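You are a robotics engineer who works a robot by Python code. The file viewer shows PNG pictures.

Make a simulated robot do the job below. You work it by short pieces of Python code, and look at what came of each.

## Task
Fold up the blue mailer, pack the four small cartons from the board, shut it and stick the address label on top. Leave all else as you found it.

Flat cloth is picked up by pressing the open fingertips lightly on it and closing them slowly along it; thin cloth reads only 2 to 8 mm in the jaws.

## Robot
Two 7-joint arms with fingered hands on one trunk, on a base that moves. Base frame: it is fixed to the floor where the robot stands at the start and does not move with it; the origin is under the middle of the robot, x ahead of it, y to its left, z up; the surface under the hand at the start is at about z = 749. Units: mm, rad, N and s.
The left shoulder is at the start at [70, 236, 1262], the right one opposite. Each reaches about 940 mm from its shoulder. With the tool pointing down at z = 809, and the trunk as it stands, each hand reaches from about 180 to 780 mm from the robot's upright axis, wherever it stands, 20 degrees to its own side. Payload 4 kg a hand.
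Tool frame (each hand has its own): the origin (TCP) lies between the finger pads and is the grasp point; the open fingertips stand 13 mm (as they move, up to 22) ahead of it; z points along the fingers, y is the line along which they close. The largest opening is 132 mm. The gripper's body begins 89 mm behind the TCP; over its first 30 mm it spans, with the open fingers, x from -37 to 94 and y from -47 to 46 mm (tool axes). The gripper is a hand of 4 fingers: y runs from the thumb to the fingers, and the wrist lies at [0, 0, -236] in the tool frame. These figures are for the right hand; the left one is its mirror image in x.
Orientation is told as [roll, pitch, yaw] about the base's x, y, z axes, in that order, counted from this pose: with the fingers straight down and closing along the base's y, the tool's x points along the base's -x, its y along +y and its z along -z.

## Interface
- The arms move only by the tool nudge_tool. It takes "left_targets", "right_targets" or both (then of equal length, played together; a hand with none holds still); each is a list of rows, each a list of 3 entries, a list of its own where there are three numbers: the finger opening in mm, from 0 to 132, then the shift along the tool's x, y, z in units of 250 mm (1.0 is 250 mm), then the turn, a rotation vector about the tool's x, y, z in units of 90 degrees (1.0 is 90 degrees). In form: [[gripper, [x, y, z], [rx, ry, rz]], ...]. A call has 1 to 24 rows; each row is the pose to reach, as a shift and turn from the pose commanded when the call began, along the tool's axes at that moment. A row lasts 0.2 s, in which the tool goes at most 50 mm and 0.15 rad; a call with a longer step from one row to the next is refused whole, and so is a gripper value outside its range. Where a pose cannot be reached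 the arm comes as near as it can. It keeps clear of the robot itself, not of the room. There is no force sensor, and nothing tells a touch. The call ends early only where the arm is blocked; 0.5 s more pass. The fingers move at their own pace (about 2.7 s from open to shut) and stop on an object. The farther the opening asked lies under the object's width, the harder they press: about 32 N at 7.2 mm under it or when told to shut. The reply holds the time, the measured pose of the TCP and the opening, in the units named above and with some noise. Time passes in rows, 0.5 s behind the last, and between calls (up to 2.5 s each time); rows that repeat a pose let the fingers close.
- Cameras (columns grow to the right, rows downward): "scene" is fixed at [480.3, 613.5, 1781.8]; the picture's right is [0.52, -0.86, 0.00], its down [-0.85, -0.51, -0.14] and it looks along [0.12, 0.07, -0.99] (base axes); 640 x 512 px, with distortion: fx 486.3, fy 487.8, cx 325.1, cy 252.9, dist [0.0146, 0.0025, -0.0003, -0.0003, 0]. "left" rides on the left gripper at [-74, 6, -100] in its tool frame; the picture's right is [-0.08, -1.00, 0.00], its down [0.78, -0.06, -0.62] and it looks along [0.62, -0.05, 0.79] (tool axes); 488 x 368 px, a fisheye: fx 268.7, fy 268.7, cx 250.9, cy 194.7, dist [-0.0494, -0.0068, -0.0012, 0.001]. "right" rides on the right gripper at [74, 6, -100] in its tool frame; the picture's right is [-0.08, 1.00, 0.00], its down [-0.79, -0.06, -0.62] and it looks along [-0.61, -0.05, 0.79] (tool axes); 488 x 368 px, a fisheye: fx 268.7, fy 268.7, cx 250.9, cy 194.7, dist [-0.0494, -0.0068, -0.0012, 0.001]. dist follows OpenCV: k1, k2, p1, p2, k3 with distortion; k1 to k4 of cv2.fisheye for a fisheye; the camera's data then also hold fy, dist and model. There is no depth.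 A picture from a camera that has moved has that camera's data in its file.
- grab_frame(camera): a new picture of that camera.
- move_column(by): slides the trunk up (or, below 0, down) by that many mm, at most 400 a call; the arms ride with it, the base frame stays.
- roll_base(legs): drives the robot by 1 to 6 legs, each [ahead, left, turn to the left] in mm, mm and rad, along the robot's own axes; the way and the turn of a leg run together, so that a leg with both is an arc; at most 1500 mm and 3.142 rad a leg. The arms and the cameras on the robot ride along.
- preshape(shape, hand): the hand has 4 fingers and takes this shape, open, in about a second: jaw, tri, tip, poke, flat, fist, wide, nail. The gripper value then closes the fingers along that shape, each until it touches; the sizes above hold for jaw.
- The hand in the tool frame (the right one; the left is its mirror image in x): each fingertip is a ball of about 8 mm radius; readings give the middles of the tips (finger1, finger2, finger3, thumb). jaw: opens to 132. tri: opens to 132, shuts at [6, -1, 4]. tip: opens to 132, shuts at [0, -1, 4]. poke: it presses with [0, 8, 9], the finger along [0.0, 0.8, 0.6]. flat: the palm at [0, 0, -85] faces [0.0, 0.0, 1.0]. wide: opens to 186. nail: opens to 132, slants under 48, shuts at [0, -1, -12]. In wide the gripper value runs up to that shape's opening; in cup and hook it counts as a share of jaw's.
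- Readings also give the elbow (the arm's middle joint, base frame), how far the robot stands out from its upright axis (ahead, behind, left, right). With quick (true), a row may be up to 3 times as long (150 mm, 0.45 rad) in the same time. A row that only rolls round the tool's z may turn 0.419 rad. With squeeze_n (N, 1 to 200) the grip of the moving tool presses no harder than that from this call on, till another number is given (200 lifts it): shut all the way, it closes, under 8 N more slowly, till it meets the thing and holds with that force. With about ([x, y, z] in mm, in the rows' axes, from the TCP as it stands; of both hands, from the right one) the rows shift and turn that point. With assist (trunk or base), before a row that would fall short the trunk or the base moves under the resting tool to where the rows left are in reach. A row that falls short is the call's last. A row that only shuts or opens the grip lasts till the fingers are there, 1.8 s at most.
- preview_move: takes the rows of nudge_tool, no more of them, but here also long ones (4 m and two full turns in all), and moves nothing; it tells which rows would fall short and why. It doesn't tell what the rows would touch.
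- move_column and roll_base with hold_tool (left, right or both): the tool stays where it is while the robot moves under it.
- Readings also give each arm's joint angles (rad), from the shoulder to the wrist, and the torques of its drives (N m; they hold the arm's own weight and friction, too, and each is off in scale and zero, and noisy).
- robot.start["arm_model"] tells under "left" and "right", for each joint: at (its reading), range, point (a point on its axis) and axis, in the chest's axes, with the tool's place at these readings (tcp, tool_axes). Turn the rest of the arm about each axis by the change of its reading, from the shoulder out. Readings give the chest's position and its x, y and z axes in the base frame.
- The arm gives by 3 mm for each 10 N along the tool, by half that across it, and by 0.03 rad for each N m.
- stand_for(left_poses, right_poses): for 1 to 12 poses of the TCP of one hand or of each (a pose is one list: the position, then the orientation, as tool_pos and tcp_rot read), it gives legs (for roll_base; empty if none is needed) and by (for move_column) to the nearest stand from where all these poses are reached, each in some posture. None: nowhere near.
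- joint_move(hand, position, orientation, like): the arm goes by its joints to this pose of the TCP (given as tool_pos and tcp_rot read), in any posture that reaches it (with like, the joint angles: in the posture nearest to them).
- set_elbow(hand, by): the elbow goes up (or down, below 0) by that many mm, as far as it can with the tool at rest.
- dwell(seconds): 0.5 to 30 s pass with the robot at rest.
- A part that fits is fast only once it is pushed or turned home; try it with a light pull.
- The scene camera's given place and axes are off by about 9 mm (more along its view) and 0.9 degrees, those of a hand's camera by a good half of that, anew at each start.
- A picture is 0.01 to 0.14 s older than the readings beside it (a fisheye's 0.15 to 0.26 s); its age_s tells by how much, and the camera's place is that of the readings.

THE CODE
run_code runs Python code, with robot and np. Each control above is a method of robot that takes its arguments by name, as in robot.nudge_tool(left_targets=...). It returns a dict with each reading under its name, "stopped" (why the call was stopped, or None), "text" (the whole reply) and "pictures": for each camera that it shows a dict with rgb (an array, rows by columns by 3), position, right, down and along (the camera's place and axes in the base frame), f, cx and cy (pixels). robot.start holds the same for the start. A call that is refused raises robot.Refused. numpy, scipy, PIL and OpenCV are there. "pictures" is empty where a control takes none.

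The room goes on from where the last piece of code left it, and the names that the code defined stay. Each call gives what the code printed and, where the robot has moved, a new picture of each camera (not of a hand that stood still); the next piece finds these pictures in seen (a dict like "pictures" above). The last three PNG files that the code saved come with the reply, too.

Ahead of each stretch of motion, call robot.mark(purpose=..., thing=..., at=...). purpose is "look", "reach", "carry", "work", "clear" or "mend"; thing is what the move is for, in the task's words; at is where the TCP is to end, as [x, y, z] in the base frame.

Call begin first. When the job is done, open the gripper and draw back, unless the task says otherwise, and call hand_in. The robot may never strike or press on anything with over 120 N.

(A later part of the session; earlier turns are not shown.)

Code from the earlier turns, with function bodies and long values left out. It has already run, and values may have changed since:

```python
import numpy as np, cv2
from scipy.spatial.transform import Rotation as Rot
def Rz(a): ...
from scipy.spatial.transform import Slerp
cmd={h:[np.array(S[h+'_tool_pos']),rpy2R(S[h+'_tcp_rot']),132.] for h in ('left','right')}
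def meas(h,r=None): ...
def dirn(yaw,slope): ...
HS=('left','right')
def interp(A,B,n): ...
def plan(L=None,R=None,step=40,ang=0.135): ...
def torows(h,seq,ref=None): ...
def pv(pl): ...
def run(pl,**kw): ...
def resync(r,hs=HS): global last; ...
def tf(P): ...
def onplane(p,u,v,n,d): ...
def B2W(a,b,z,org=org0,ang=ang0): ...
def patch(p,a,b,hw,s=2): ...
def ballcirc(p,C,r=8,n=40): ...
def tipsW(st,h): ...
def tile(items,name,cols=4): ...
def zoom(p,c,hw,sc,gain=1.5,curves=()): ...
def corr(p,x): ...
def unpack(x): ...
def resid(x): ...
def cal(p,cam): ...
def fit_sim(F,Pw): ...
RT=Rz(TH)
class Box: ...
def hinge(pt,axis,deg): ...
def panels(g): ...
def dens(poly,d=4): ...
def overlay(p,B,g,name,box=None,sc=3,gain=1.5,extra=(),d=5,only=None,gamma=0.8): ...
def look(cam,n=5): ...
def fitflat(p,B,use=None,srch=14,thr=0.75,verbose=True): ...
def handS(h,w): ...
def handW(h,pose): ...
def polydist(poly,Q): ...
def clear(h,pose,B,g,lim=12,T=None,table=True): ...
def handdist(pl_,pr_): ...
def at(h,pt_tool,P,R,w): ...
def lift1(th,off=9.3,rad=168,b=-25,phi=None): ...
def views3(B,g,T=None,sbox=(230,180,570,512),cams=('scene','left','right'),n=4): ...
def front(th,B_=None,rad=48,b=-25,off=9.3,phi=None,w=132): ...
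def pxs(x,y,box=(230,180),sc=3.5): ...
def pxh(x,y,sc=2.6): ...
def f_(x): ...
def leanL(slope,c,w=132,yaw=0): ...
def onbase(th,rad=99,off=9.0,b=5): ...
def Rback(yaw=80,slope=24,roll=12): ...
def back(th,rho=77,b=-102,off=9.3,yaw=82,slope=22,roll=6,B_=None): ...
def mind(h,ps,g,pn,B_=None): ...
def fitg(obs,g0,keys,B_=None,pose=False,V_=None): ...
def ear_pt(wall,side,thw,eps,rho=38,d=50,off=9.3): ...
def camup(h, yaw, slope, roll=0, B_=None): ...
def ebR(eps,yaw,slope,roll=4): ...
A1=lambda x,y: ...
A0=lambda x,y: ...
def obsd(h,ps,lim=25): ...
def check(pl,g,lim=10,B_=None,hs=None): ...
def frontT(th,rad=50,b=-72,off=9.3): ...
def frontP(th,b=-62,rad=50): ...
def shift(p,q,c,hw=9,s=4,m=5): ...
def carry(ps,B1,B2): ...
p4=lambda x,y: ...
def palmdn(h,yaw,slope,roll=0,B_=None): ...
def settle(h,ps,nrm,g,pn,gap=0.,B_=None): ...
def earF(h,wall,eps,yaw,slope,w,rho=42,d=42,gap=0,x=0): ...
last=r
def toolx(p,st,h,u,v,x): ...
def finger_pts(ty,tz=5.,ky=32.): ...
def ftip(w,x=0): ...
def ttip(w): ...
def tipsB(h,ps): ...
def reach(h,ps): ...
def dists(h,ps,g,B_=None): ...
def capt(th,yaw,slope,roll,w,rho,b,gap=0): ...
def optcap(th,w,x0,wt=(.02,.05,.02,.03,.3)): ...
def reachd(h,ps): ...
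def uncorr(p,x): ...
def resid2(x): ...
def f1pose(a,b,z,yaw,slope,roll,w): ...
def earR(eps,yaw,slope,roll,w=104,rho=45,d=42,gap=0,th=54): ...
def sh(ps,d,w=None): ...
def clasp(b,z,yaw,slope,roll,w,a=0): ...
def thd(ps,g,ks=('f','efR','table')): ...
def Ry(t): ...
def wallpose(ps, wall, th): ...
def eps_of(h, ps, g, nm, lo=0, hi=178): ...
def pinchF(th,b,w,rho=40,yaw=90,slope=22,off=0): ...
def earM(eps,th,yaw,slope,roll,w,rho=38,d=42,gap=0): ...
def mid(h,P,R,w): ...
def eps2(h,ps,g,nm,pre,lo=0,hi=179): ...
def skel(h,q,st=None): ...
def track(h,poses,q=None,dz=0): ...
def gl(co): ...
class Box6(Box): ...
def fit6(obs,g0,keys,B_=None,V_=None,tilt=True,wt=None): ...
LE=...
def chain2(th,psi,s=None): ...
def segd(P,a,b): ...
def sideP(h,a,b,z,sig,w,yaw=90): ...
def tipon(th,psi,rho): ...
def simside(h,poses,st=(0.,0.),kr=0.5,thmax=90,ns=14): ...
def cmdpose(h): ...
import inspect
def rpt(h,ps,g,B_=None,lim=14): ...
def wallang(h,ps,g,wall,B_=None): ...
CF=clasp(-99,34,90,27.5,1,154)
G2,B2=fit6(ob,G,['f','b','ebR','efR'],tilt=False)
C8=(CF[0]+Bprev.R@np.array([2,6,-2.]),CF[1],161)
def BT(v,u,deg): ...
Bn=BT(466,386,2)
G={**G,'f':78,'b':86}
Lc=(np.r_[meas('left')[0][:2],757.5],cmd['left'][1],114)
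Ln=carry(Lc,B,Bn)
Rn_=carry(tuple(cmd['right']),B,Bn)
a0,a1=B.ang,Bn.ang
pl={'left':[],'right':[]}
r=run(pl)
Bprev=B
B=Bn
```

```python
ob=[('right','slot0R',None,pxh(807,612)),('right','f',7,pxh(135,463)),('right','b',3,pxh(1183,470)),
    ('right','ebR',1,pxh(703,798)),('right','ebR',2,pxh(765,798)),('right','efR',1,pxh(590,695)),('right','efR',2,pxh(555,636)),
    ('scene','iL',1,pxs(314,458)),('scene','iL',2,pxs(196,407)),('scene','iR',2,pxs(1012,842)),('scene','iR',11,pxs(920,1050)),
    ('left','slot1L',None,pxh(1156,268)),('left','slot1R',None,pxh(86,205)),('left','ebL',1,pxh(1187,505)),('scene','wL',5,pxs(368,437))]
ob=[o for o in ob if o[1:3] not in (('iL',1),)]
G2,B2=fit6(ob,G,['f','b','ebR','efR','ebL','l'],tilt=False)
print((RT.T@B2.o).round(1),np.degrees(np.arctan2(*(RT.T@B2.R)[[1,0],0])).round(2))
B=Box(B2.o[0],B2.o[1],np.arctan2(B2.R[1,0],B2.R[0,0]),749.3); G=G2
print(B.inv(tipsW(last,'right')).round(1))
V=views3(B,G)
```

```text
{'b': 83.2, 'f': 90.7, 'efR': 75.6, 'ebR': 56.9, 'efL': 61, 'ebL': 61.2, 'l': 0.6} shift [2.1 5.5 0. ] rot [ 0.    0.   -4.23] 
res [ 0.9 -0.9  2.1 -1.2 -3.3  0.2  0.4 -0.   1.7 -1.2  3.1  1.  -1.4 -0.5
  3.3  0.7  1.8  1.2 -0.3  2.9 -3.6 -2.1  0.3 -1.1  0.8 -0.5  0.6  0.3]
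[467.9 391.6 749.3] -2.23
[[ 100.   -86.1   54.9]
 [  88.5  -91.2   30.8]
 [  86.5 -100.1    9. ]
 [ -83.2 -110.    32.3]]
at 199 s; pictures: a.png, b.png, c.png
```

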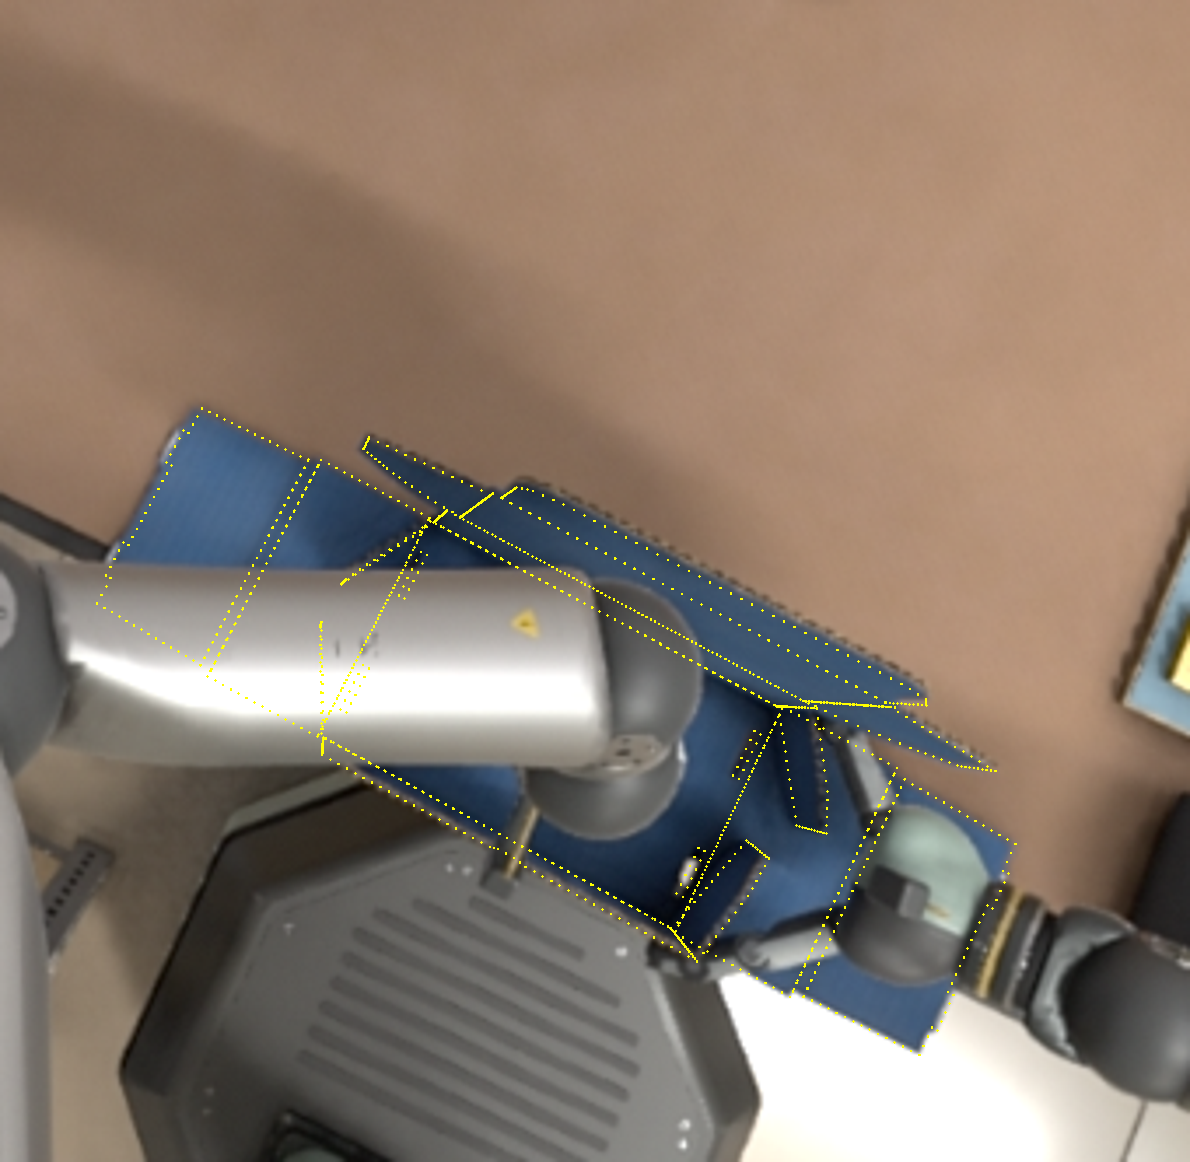

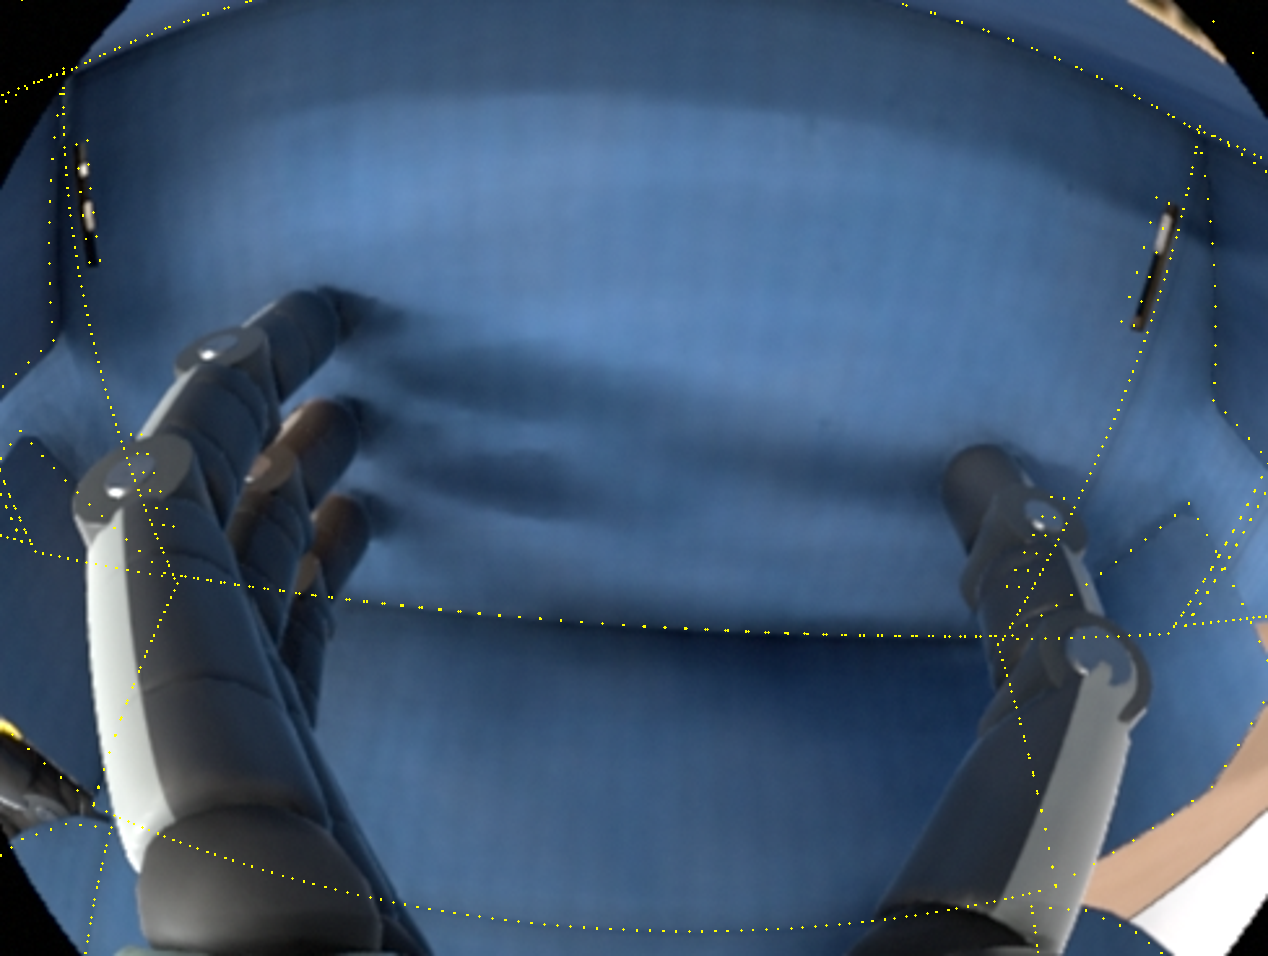

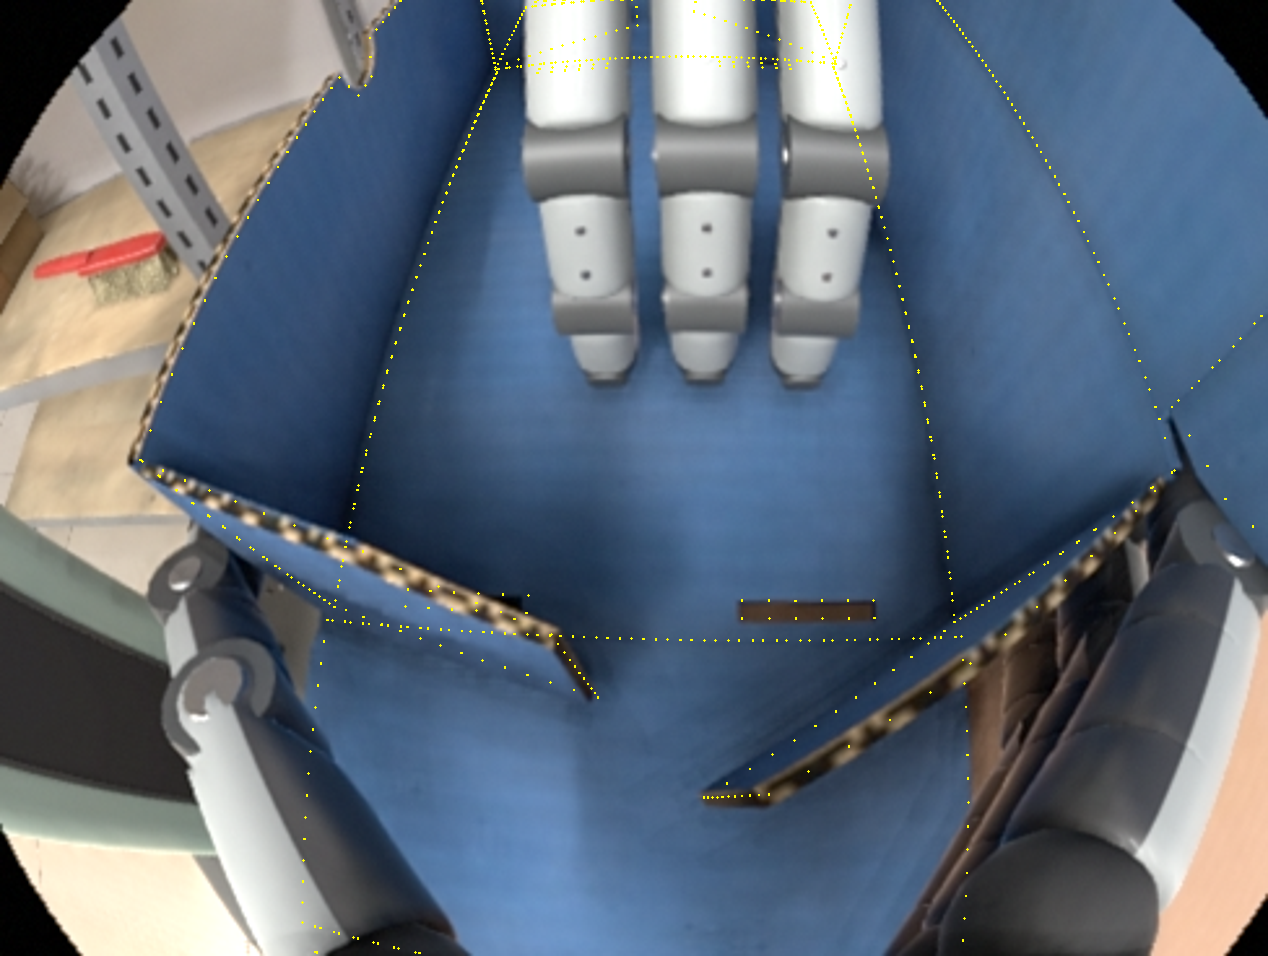

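```python
def rotB(B_,ab,deg,d=(0,0)):
    c=B_.p(ab[0],ab[1],0); o=c+Rz(np.radians(deg))@(B_.o-c)+B_.R@np.array([d[0],d[1],0.]); return Box(o[0],o[1],B_.ang+np.radians(deg),749.3)
Lc=(np.r_[meas('left')[0][:2],759.],meas('left')[1],114); Lc=(Lc[0],cmd['left'][1],114)
pl={'left':[],'right':[]}; Rc_=tuple(cmd['right'])
for s in (0.2,0.5,0.8,1,1):
    pl['left'].append(carry(Lc,B,rotB(B,(71,-115),5.5*s,(-1*s,-1*s))))
    pl['right'].append(carry(Rc_,B,rotB(B,(80,-115),-1.5*s,(-2*s,0))))
print([x[0].round(1) for x in pl['left']],pl['right'][-1][0].round(1),obsd('right',pl['right'][-1],40))
r=run(pl)
Bprev=B; B=rotB(B,(71,-115),4)
print(np.round(r['right_fingertips'],1),B.inv(tipsW(r,'right')).round(1))
V=views3(B,G)
```

```text
[array([442.7, 447.3, 759. ]), array([438.8, 445. , 759. ]), array([434.9, 442.7, 759. ]), array([432.4, 441.1, 759. ]), array([432.4, 441.1, 759. ])] [441.9 337.1 780.1] wrist/disp:25 wrist/label:33
t 200.2 stopped None
  >> left joints allow a turn about the tool's z of: [4.538, -2.094]
  >> right joints allow a turn about the tool's z of: [1.745, -5.585]
  left pos [436.4 440.9 766. ] err [ 4.  -0.2  7. ] rot err [ 0.003  0.004 -0.008] w 113.7 elbow [ 357.  699. 1182.] q [ 0.98  0.6  -1.72  1.77 -1.16 -0.56  1.13]
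  right pos [443.4 337.  780.2] err [ 1.5 -0.1  0.1] rot err [-0.003  0.     0.004] w 161.3 elbow [ 294. -120. 1065.] q [ 0.31  0.57 -1.04  1.47 -0.68  0.18  1.75]
[[ 23.1  93.5  -7.5]
 [  0.6  82.5   0.2]
 [-22.8  80.    0.8]
 [  0.  -93.   -8.3]] [[ 102.5  -88.7   56.2]
 [  91.8  -92.2   32.6]
 [  89.5 -102.5   11.5]
 [ -83.8  -97.4   33.4]]
at 200 s; pictures: scene, left, a.png, b.png, c.png
```

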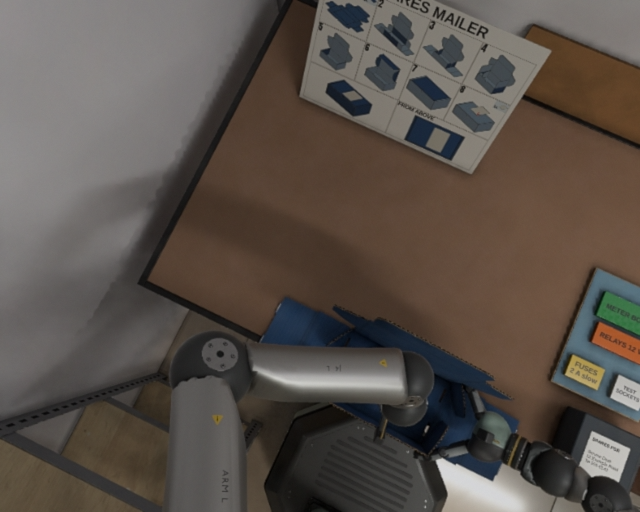

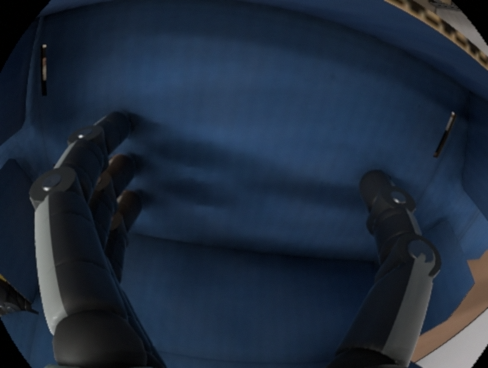

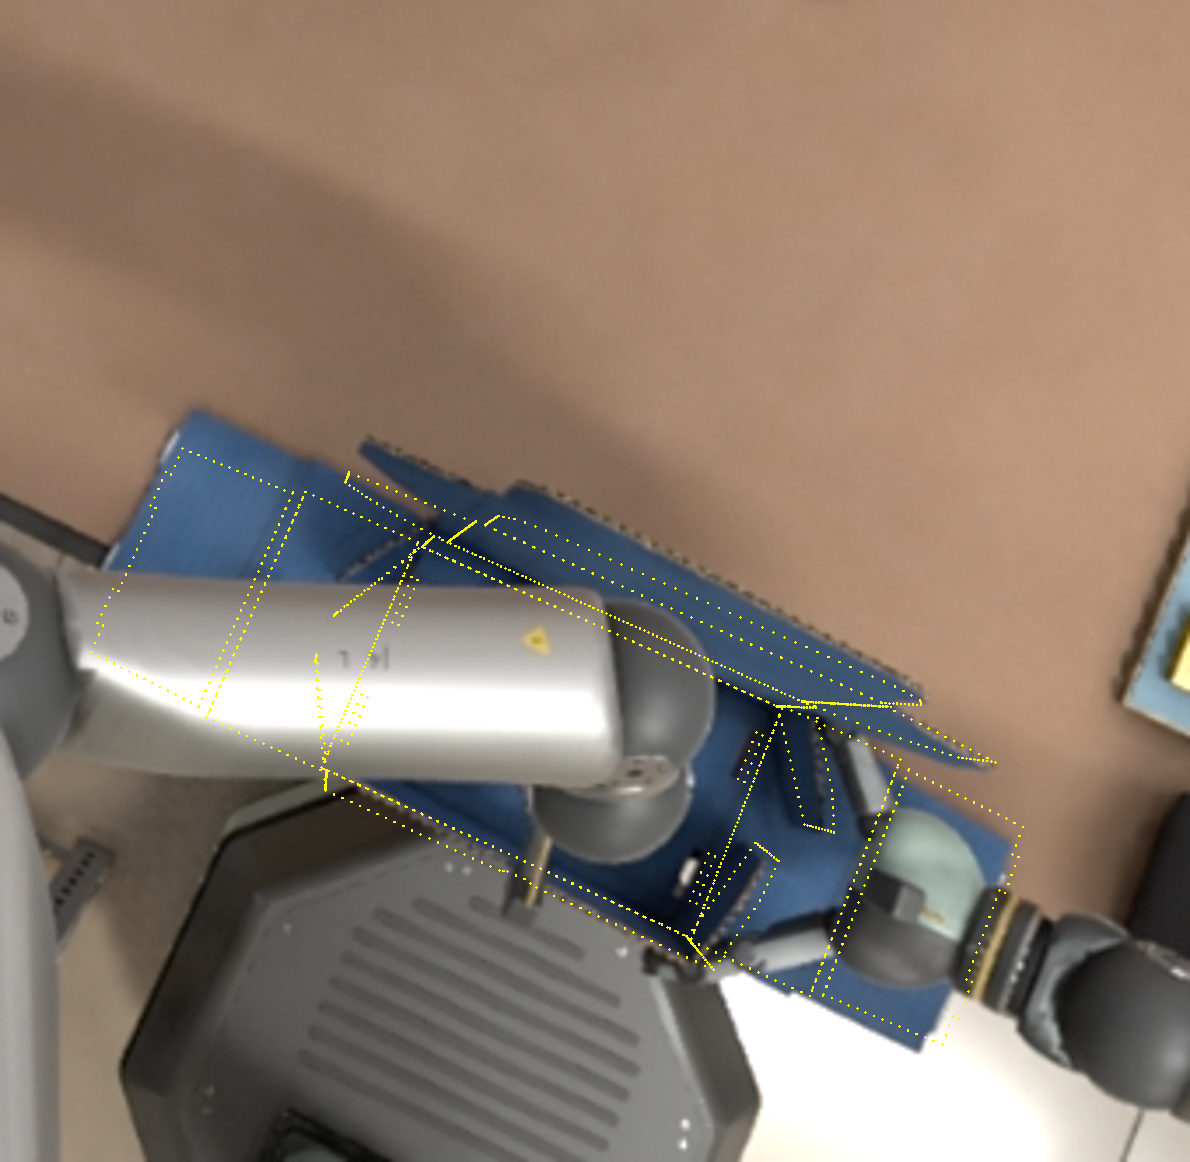

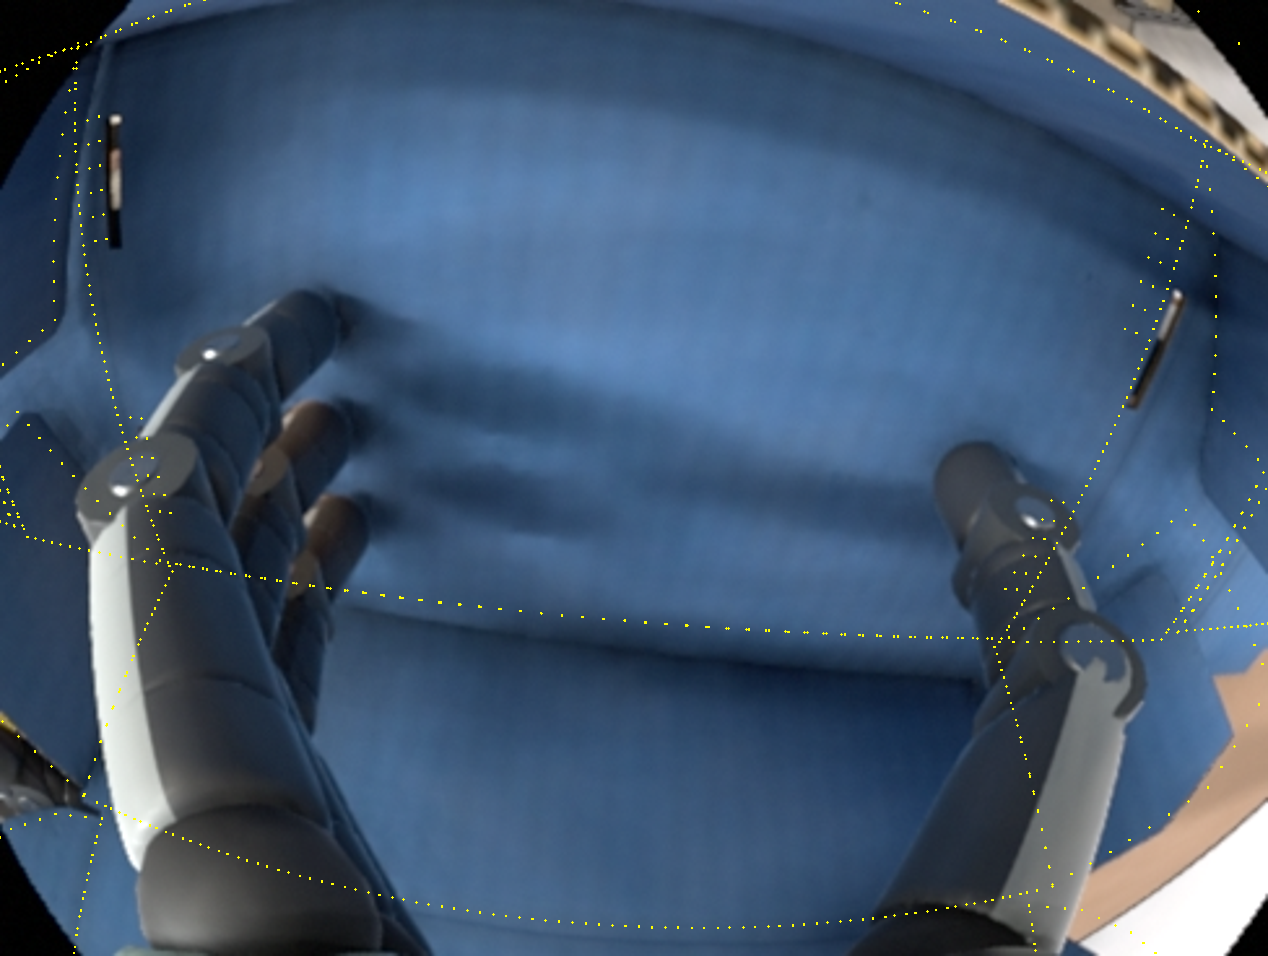

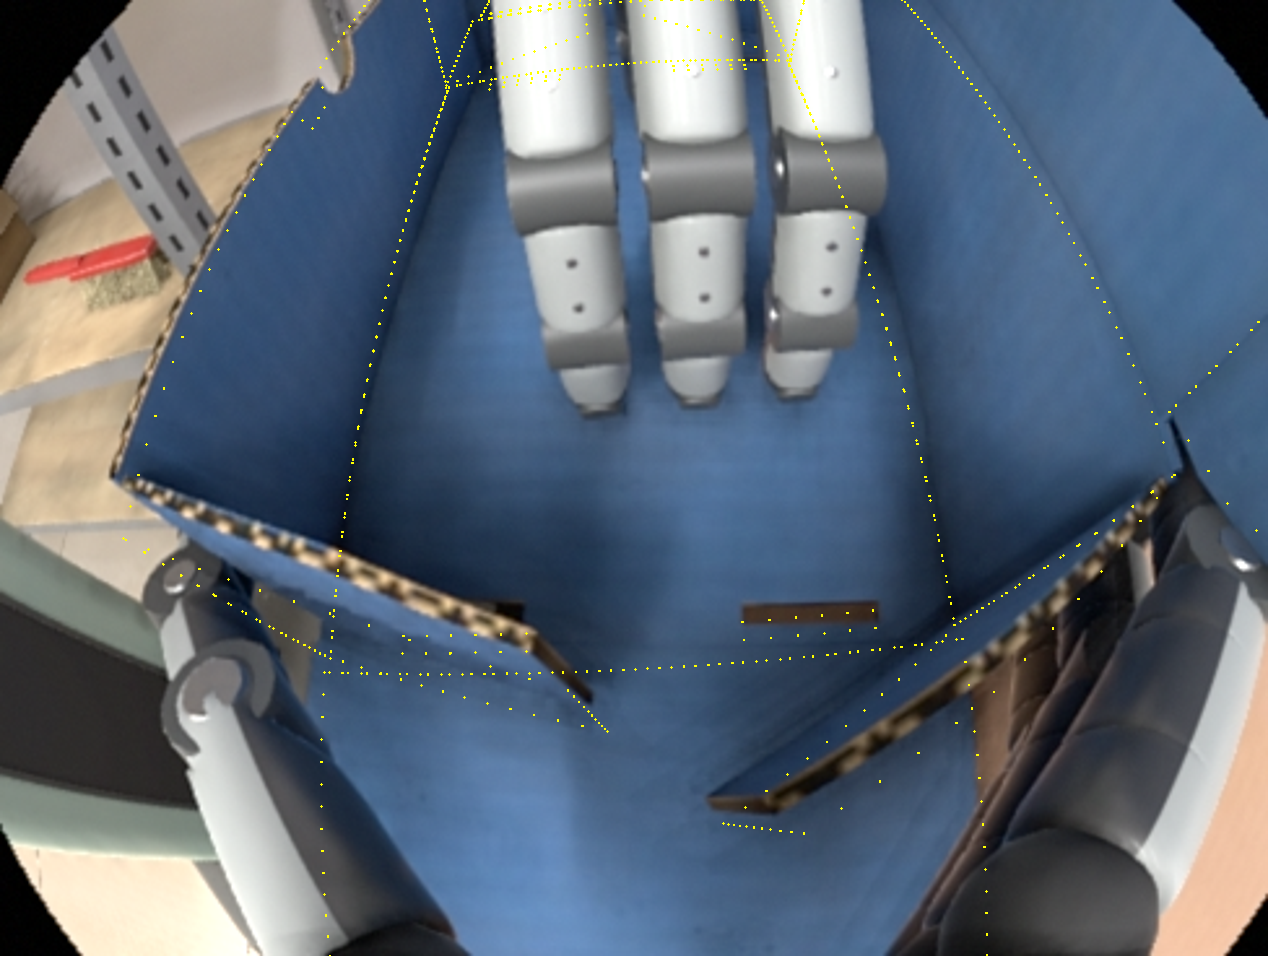

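```python
B=Bprev
Rc_=tuple(cmd['right']); pl={'right':[]}
for s,dz in ((0.3,2),(0.65,0),(1,2),(1,0)):
    c=carry(Rc_,B,rotB(B,(80,-115),-6.5*s,(-4*min(1,1.5*s),0))); pl['right'].append((c[0]+[0,0,dz],c[1],161))
print(rpt('right',pl['right'][-1],G),handdist((*meas('left'),114),pl['right'][-1]))
r=run(pl)
print(np.round(r['right_fingertips'],1),B.inv(tipsW(r,'right')).round(1))
V=views3(B,G,cams=('scene','right'))
```

```text
f1/ebR:-11 f1/b:-10 th/f:-9 th/efR:-8 f1/l:-2 f1/wR:1 f3tip/table:6 f3/oR:13 f3/base:14 ('f3', 'f1tip', 50)
t 201.5 stopped None
  >> right joints allow a turn about the tool's z of: [1.745, -5.585]
  left pos [434.4 439.8 765.9] err [ 2.  -1.3  6.9] rot err [-0.003  0.001 -0.011] w 113.8 elbow [ 356.  699. 1178.] q [ 0.97  0.61 -1.72  1.77 -1.15 -0.56  1.13]
  right pos [438.8 339.9 780.3] err [-1.3 -5.3  0.2] rot err [-0.002  0.003  0.024] w 160.4 elbow [ 272. -122. 1061.] q [ 0.23  0.58 -1.    1.53 -0.59  0.12  1.78]
[[ 23.2  92.3  -6.7]
 [  0.6  82.5   0.2]
 [-22.7  80.2   2.3]
 [  0.  -94.7  -7.6]] [[  95.5  -91.4   55.8]
 [  85.8  -95.4   32.4]
 [  83.5 -104.2   10.8]
 [ -91.5  -95.7   33.4]]
at 201 s; pictures: scene, right, a.png, b.png
```

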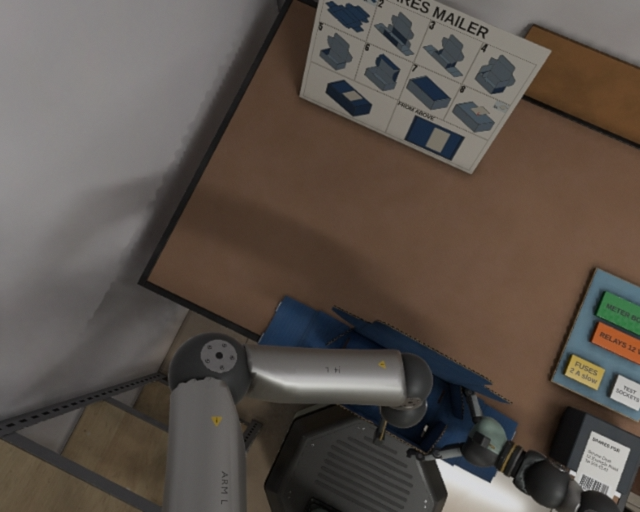

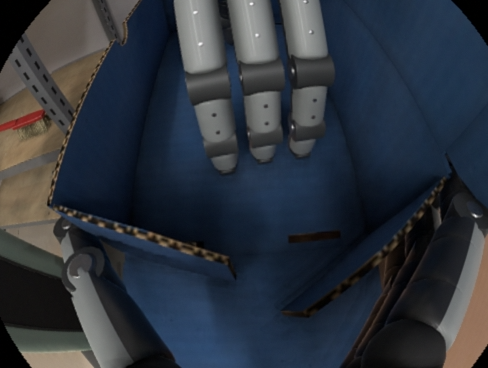

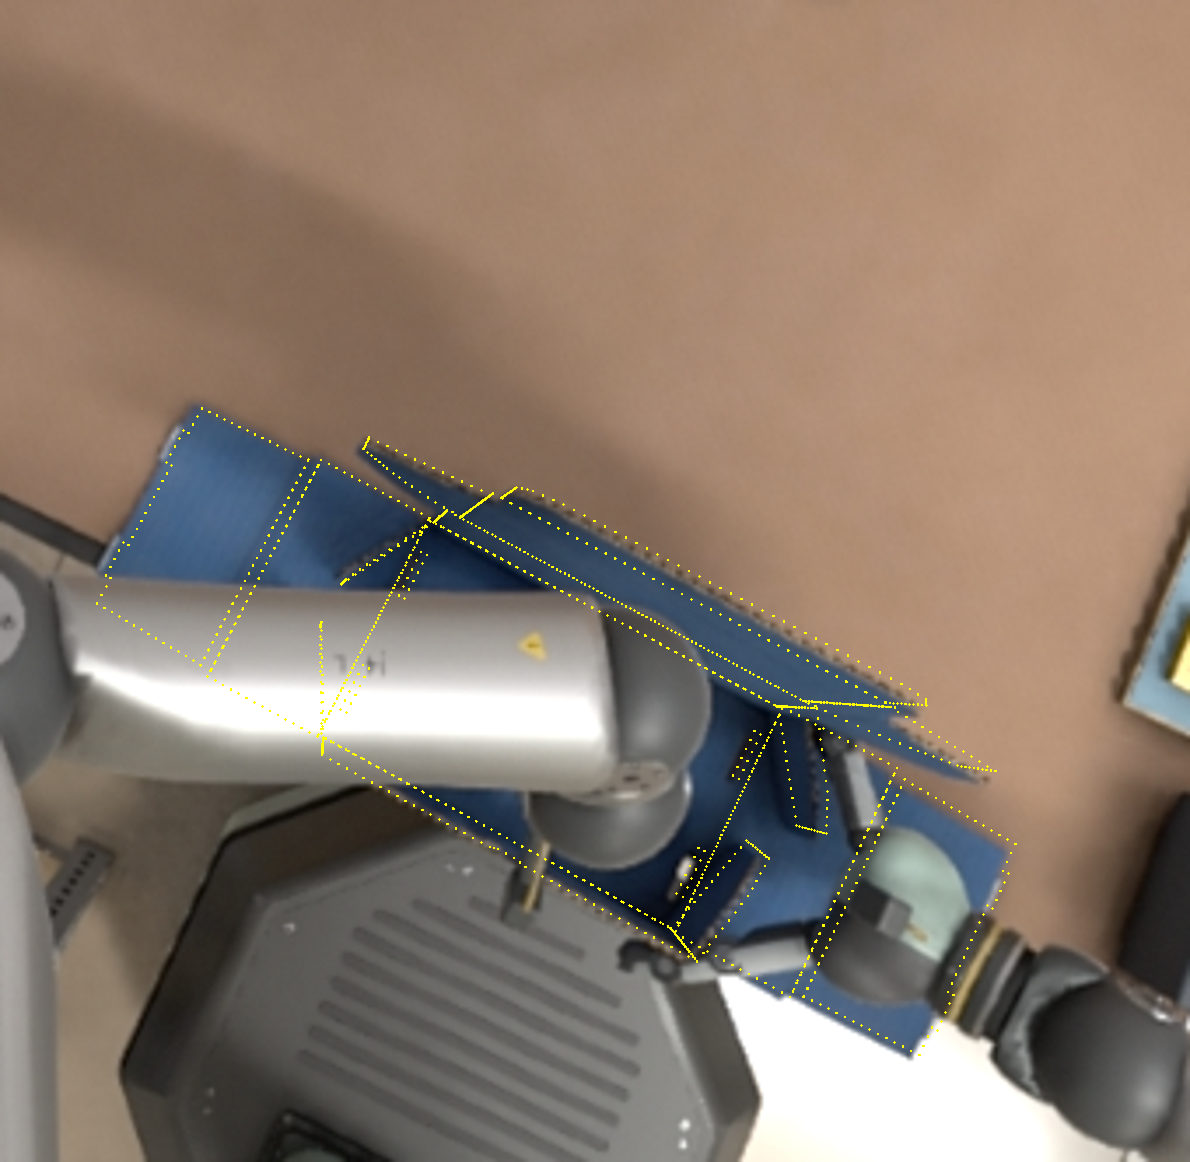

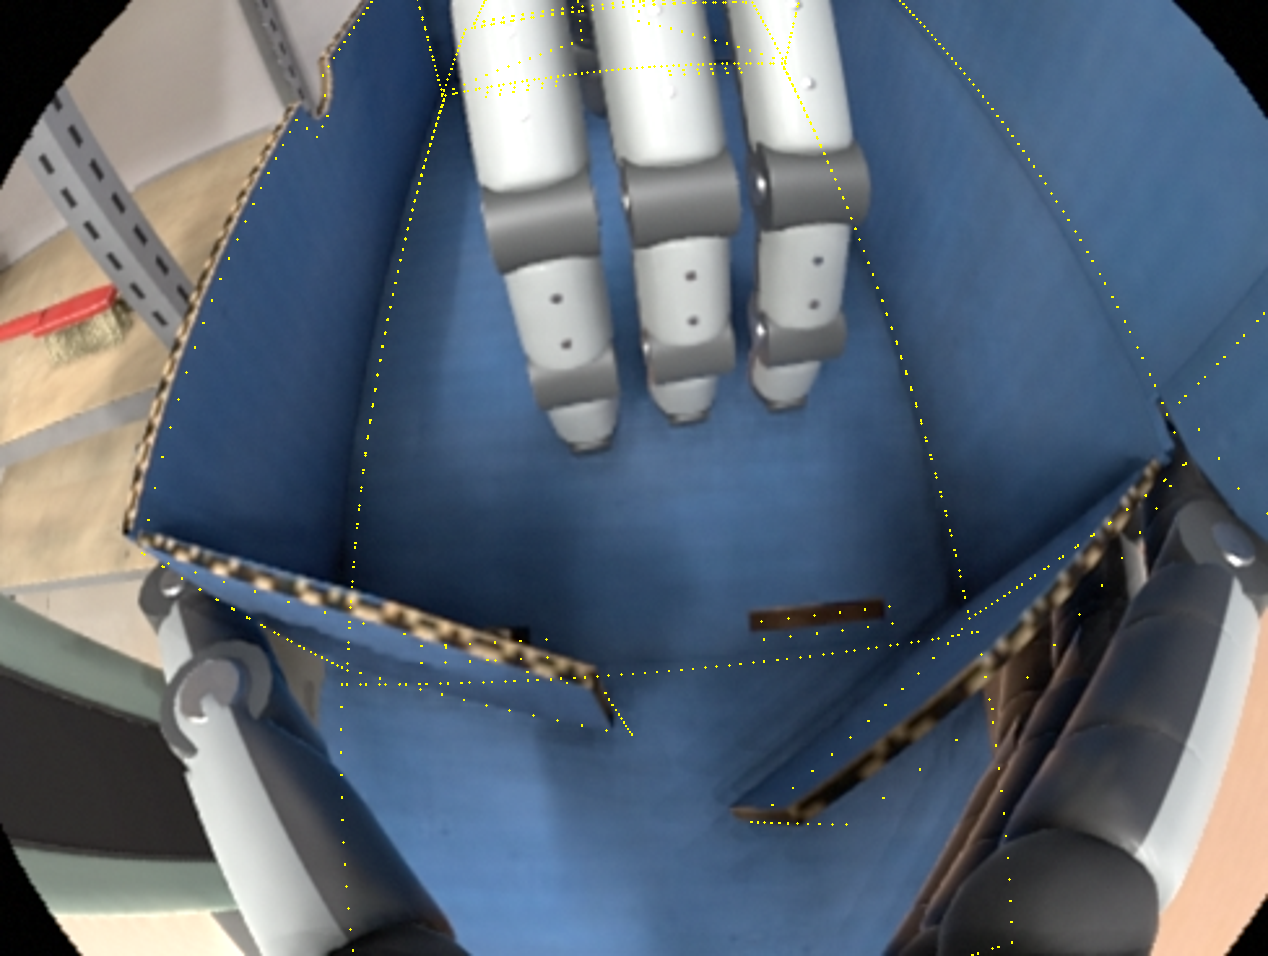

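```python
ob=[('right','slot0R',None,pxh(817,615)),('right','f',7,pxh(130,532)),('right','b',3,pxh(1167,453)),
    ('right','ebR',1,pxh(735,810)),('right','ebR',2,pxh(800,813)),('right','efR',1,pxh(612,723)),('right','efR',2,pxh(594,676)),
    ('scene','iL',2,pxs(195,402)),('scene','iR',2,pxs(1010,847)),('scene','iR',11,pxs(914,1057)),('scene','wL',5,pxs(362,442))]
G2,B2=fit6(ob,G,['f','b','ebR','efR','l'],tilt=False)
print((RT.T@B2.o).round(1),np.degrees(np.arctan2(*(RT.T@B2.R)[[1,0],0])).round(2))
B=Box(B2.o[0],B2.o[1],np.arctan2(B2.R[1,0],B2.R[0,0]),749.3); G=G2
print(B.inv(tipsW(last,'right')).round(1))
for sl in (19,):
  for b_ in (84,76,68,60):
    for w in (70,78,86,94):
        ps=mid('left',(1,b_,40),camup('left',90,sl,0),w)
        ef=eps2('left',ps,G,'efL','th',hi=179); eb=eps2('left',ps,G,'ebL','f',hi=179)
        def emax(nm,pre):
            n,C,r_=handW('left',ps); Q=B.inv(C); m=np.char.startswith(np.array(n),pre)
            for e in np.arange(179,60,-1.):
                d=polydist(panels({**G,nm:e})[nm],Q[m])-r_[m]-1.3
                if d.min()<0: return int(e),str(np.array(n)[m][d.argmin()])
        print(b_,w,ef,eb,rpt('left',ps,{**G,'efL':170,'ebL':170},lim=8))
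```

```text
{'b': 85.1, 'f': 91.1, 'efR': 75.7, 'ebR': 57.0, 'efL': 61, 'ebL': 61.2, 'l': -0.7} shift [-1.5  2.5  0. ] rot [-0.    0.   -0.45] 
res [-0.2 -0.1  3.1  1.  -1.9 -0.2 -0.5  0.5  0.9 -0.8  2.7  0.2 -2.1 -0.2
  2.6  2.2 -0.2  0.6 -1.1  0.8  0.4  0.2]
[466.5 394.1 749.3] -2.68
[[  97.8  -93.1   55.8]
 [  88.1  -97.1   32.4]
 [  85.8 -106.    10.8]
 [ -89.3  -98.9   33.4]]
84 70 (151, 'thtip') (151, 'f1tip') f3/ebL:7 f3tip/base:8
84 78 (156, 'thtip') (156, 'f1tip') f3/ebL:5 f3/b:6 th/efL:6 th/f:7 f3tip/base:8
84 86 (162, 'thtip') (160, 'f1tip') f3/ebL:3 f3/b:4 th/efL:4 th/f:5 f3tip/base:8
84 94 (169, 'thtip') (166, 'f1tip') thtip/efL:1 f3/ebL:1 f3/b:2 th/f:3 f1/l:7 f3tip/base:8 f1/wL:8
76 70 (155, 'thtip') (156, 'f1') f3/ebL:6 th/efL:7 th/f:7 f3/b:7 f3tip/base:8
76 78 (160, 'thtip') (160, 'f1') f3/ebL:4 th/efL:5 f3/b:6 th/f:6 f3tip/base:8
76 86 (165, 'thtip') (164, 'f1') f3/ebL:2 th/efL:2 f3/b:4 th/f:5 f3tip/base:8 f1/l:8
76 94 (171, 'thtip') (171, 'f3') thtip/efL:-1 f3/ebL:-0 f3/b:2 th/f:3 f1/l:7 f3tip/base:8 f1/wL:8
68 70 (159, 'thtip') (161, 'f1') f3/ebL:5 th/efL:6 th/f:6 f3/b:7 f3tip/base:8
68 78 (163, 'thtip') (164, 'f1') f3/ebL:2 th/efL:4 th/f:5 f3/b:5 f3tip/base:8
68 86 (168, 'thtip') (169, 'f3') f3/ebL:0 th/efL:1 f3/b:4 th/f:5 f3tip/base:8 f1/l:8
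68 94 (172, 'thtip') (175, 'f3') thtip/efL:-2 f3/ebL:-2 f3/b:2 th/f:3 f1/l:7 f3tip/base:8 f1/wL:8
60 70 (162, 'th') (164, 'f1') f3/ebL:3 th/efL:4 th/f:5 f3/b:6 f3tip/base:8
60 78 (166, 'th') (168, 'f3') f3/ebL:1 th/efL:2 th/f:5 f3/b:5 f3tip/base:8
60 86 (170, 'th') (172, 'f3') f3/ebL:-1 th/efL:-0 f3/b:4 th/f:4 f3tip/base:8 f1/l:8
60 94 (174, 'th') (176, 'f3') thtip/efL:-4 f3/ebL:-3 f3/b:2 th/f:3 f1/l:7 f3tip/base:8
at 201 s; pictures: none, as the robot has not moved
```

```python
RE=camup('left',90,19,0); L0=tuple(cmd['left'])
sl_=Slerp([0,1],Rot.from_matrix([L0[1],RE])); Rs_=lambda t:sl_(t).as_matrix()
print(B.inv(L0[0]).round(1),Rot.from_matrix(RE@L0[1].T).magnitude())
Wl=[(B.p(-2,6,45),Rs_(0.06),106),(B.p(-6,25,95),Rs_(0.25),90),(B.p(-8,80,122),Rs_(0.55),72),(B.p(-4,140,104),Rs_(0.8),62),(B.p(0,166,62),Rs_(0.95),60),mid('left',(0,160,38),RE,60)]
pR,RR=meas('right'); Rhold=(pR+B.R@np.array([0,1,-1.5]),RR,161)
pl=plan(L=Wl,R=[Rhold],step=36,ang=0.14)
for i,ps in enumerate(pl['left']): print(i,round(ps[2]),rpt('left',ps,G,lim=20),handdist(ps,Rhold))
pv({'left':pl['left']})
for q,e,s in track('left',pl['left'])[::3]: print(q.round(2),round(e,4),s[3].round())
```

```text
[3.7 6.3 9.7] 1.8266342773971438
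0 106  ('f3', 'f1tip', 56)
1 101  ('f3', 'f1tip', 63)
2 95  ('f3tip', 'f1tip', 73)
3 90  ('f3tip', 'f1tip', 87)
4 86 palm/l:20 ('f3tip', 'f1tip', 104)
5 81 palm/l:17 palm/t:17 palm/wL:18 ('f3tip', 'f1tip', 121)
6 76 f3/l:15 palm/wL:15 ('f3tip', 'f1tip', 139)
7 72 f3/l:14 palm/wL:17 ('f3tip', 'f1tip', 158)
8 70 f3/wL:12 f3/l:12 ('f2tip', 'f1tip', 171)
9 67 f3/wL:10 f3/l:19 thtip/efL:20 ('f1tip', 'f1tip', 184)
10 64 f3/wL:10 f3tip/ebL:16 thtip/efL:18 ('f1tip', 'f1tip', 197)
11 62 f3tip/ebL:4 f3/wL:16 thtip/efL:20 ('f1tip', 'f1tip', 211)
12 61 f2tip/ebL:3 thtip/efL:14 ('f1tip', 'f1tip', 221)
13 60 f1tip/ebL:7 thtip/efL:20 ('f1tip', 'f1tip', 233)
14 60 f1tip/ebL:6 f3tip/oL:6 f3tip/table:8 f3/sL:12 f3/iL:14 thtip/efL:15 ('f1tip', 'f1tip', 232)
15 rows; every row is in reach
left fingertips at the last pose, as now bent (base frame): [[490.0, 589.0, 809.0], [487.0, 596.0, 787.0], [488.0, 604.0, 765.0], [355.0, 593.0, 788.0]]
[ 0.99  0.67 -1.66  1.83 -1.19 -0.46  1.21] 0.0 [ 407.  680. 1194.]
[ 1.    0.86 -1.53  1.88 -1.18 -0.14  1.29] 0.0 [ 375.  731. 1222.]
[ 0.93  1.04 -1.45  1.76 -1.09  0.24  1.29] 0.0 [ 329.  771. 1238.]
[ 0.84  1.1  -1.42  1.53 -1.04  0.59  1.29] 0.0 [ 304.  782. 1235.]
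[ 0.75  1.01 -1.47  1.13 -1.03  0.98  1.25] 0.0004 [ 310.  764. 1203.]
at 201 s; pictures: scene
```

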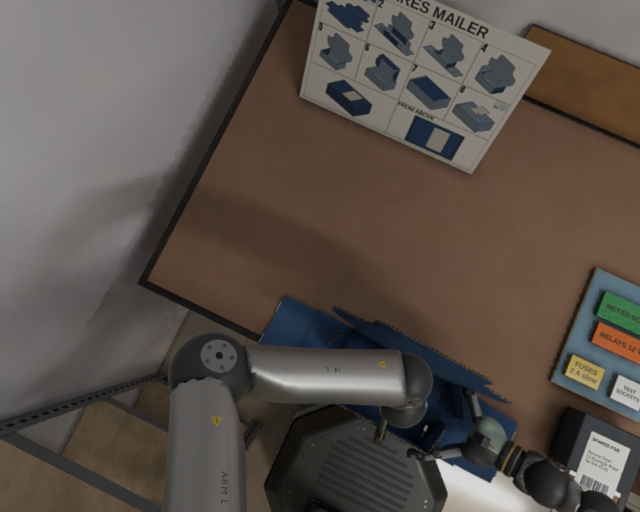

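```python
Wl=[(B.p(-2,6,45),Rs_(0.06),106),(B.p(-6,25,95),Rs_(0.25),90),(B.p(-9,84,124),Rs_(0.55),72),(B.p(-8,152,110),Rs_(0.8),62),(B.p(-3,177,68),Rs_(0.95),60),mid('left',(0,166,38),RE,60)]
pl=plan(L=Wl,R=[Rhold],step=40,ang=0.14)
mn=min(min(d.min() for k,d in dists('left',ps,G)[1].items()) for ps in pl['left'][1:]); print(len(pl['left']),mn); assert mn>5 and len(pl['left'])<20
robot.mark(purpose='reach',thing='blue mailer',at=Wl[-1][0].round().tolist())
r=run(pl)
print(np.round(r['right_fingertips'],1),B.inv(tipsW(r,'right')).round(1))
V=views3(B,G)
```

```text
15 5.490288683987182
t 205.7 stopped None
  >> left joints allow a turn about the tool's z of: [6.283, -2.094]
  >> right joints allow a turn about the tool's z of: [1.745, -5.585]
  left pos [422.1 604.9 789.4] err [-0.5  0.2  0.6] rot err [-0.001  0.001 -0.003] w 59.5 elbow [ 270.  752. 1157.] q [ 0.71  0.83 -1.62  0.75 -0.99  1.31  1.24]
  right pos [438.3 342.7 779.2] err [-0.5  1.8  0.4] rot err [-0.     0.002 -0.004] w 159.3 elbow [ 267. -124. 1060.] q [ 0.22  0.58 -1.    1.53 -0.59  0.12  1.78]
[[ 23.   93.6  -6.6]
 [ -0.1  84.1  -1.3]
 [-23.8  80.9   1.4]
 [  0.4 -90.9  -5.9]] [[  98.7  -90.6   54.3]
 [  89.3  -96.3   31.2]
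 [  86.  -104.8    8.9]
 [ -85.8  -94.1   32.1]]
at 206 s; pictures: scene, left, a.png, b.png, c.png
```

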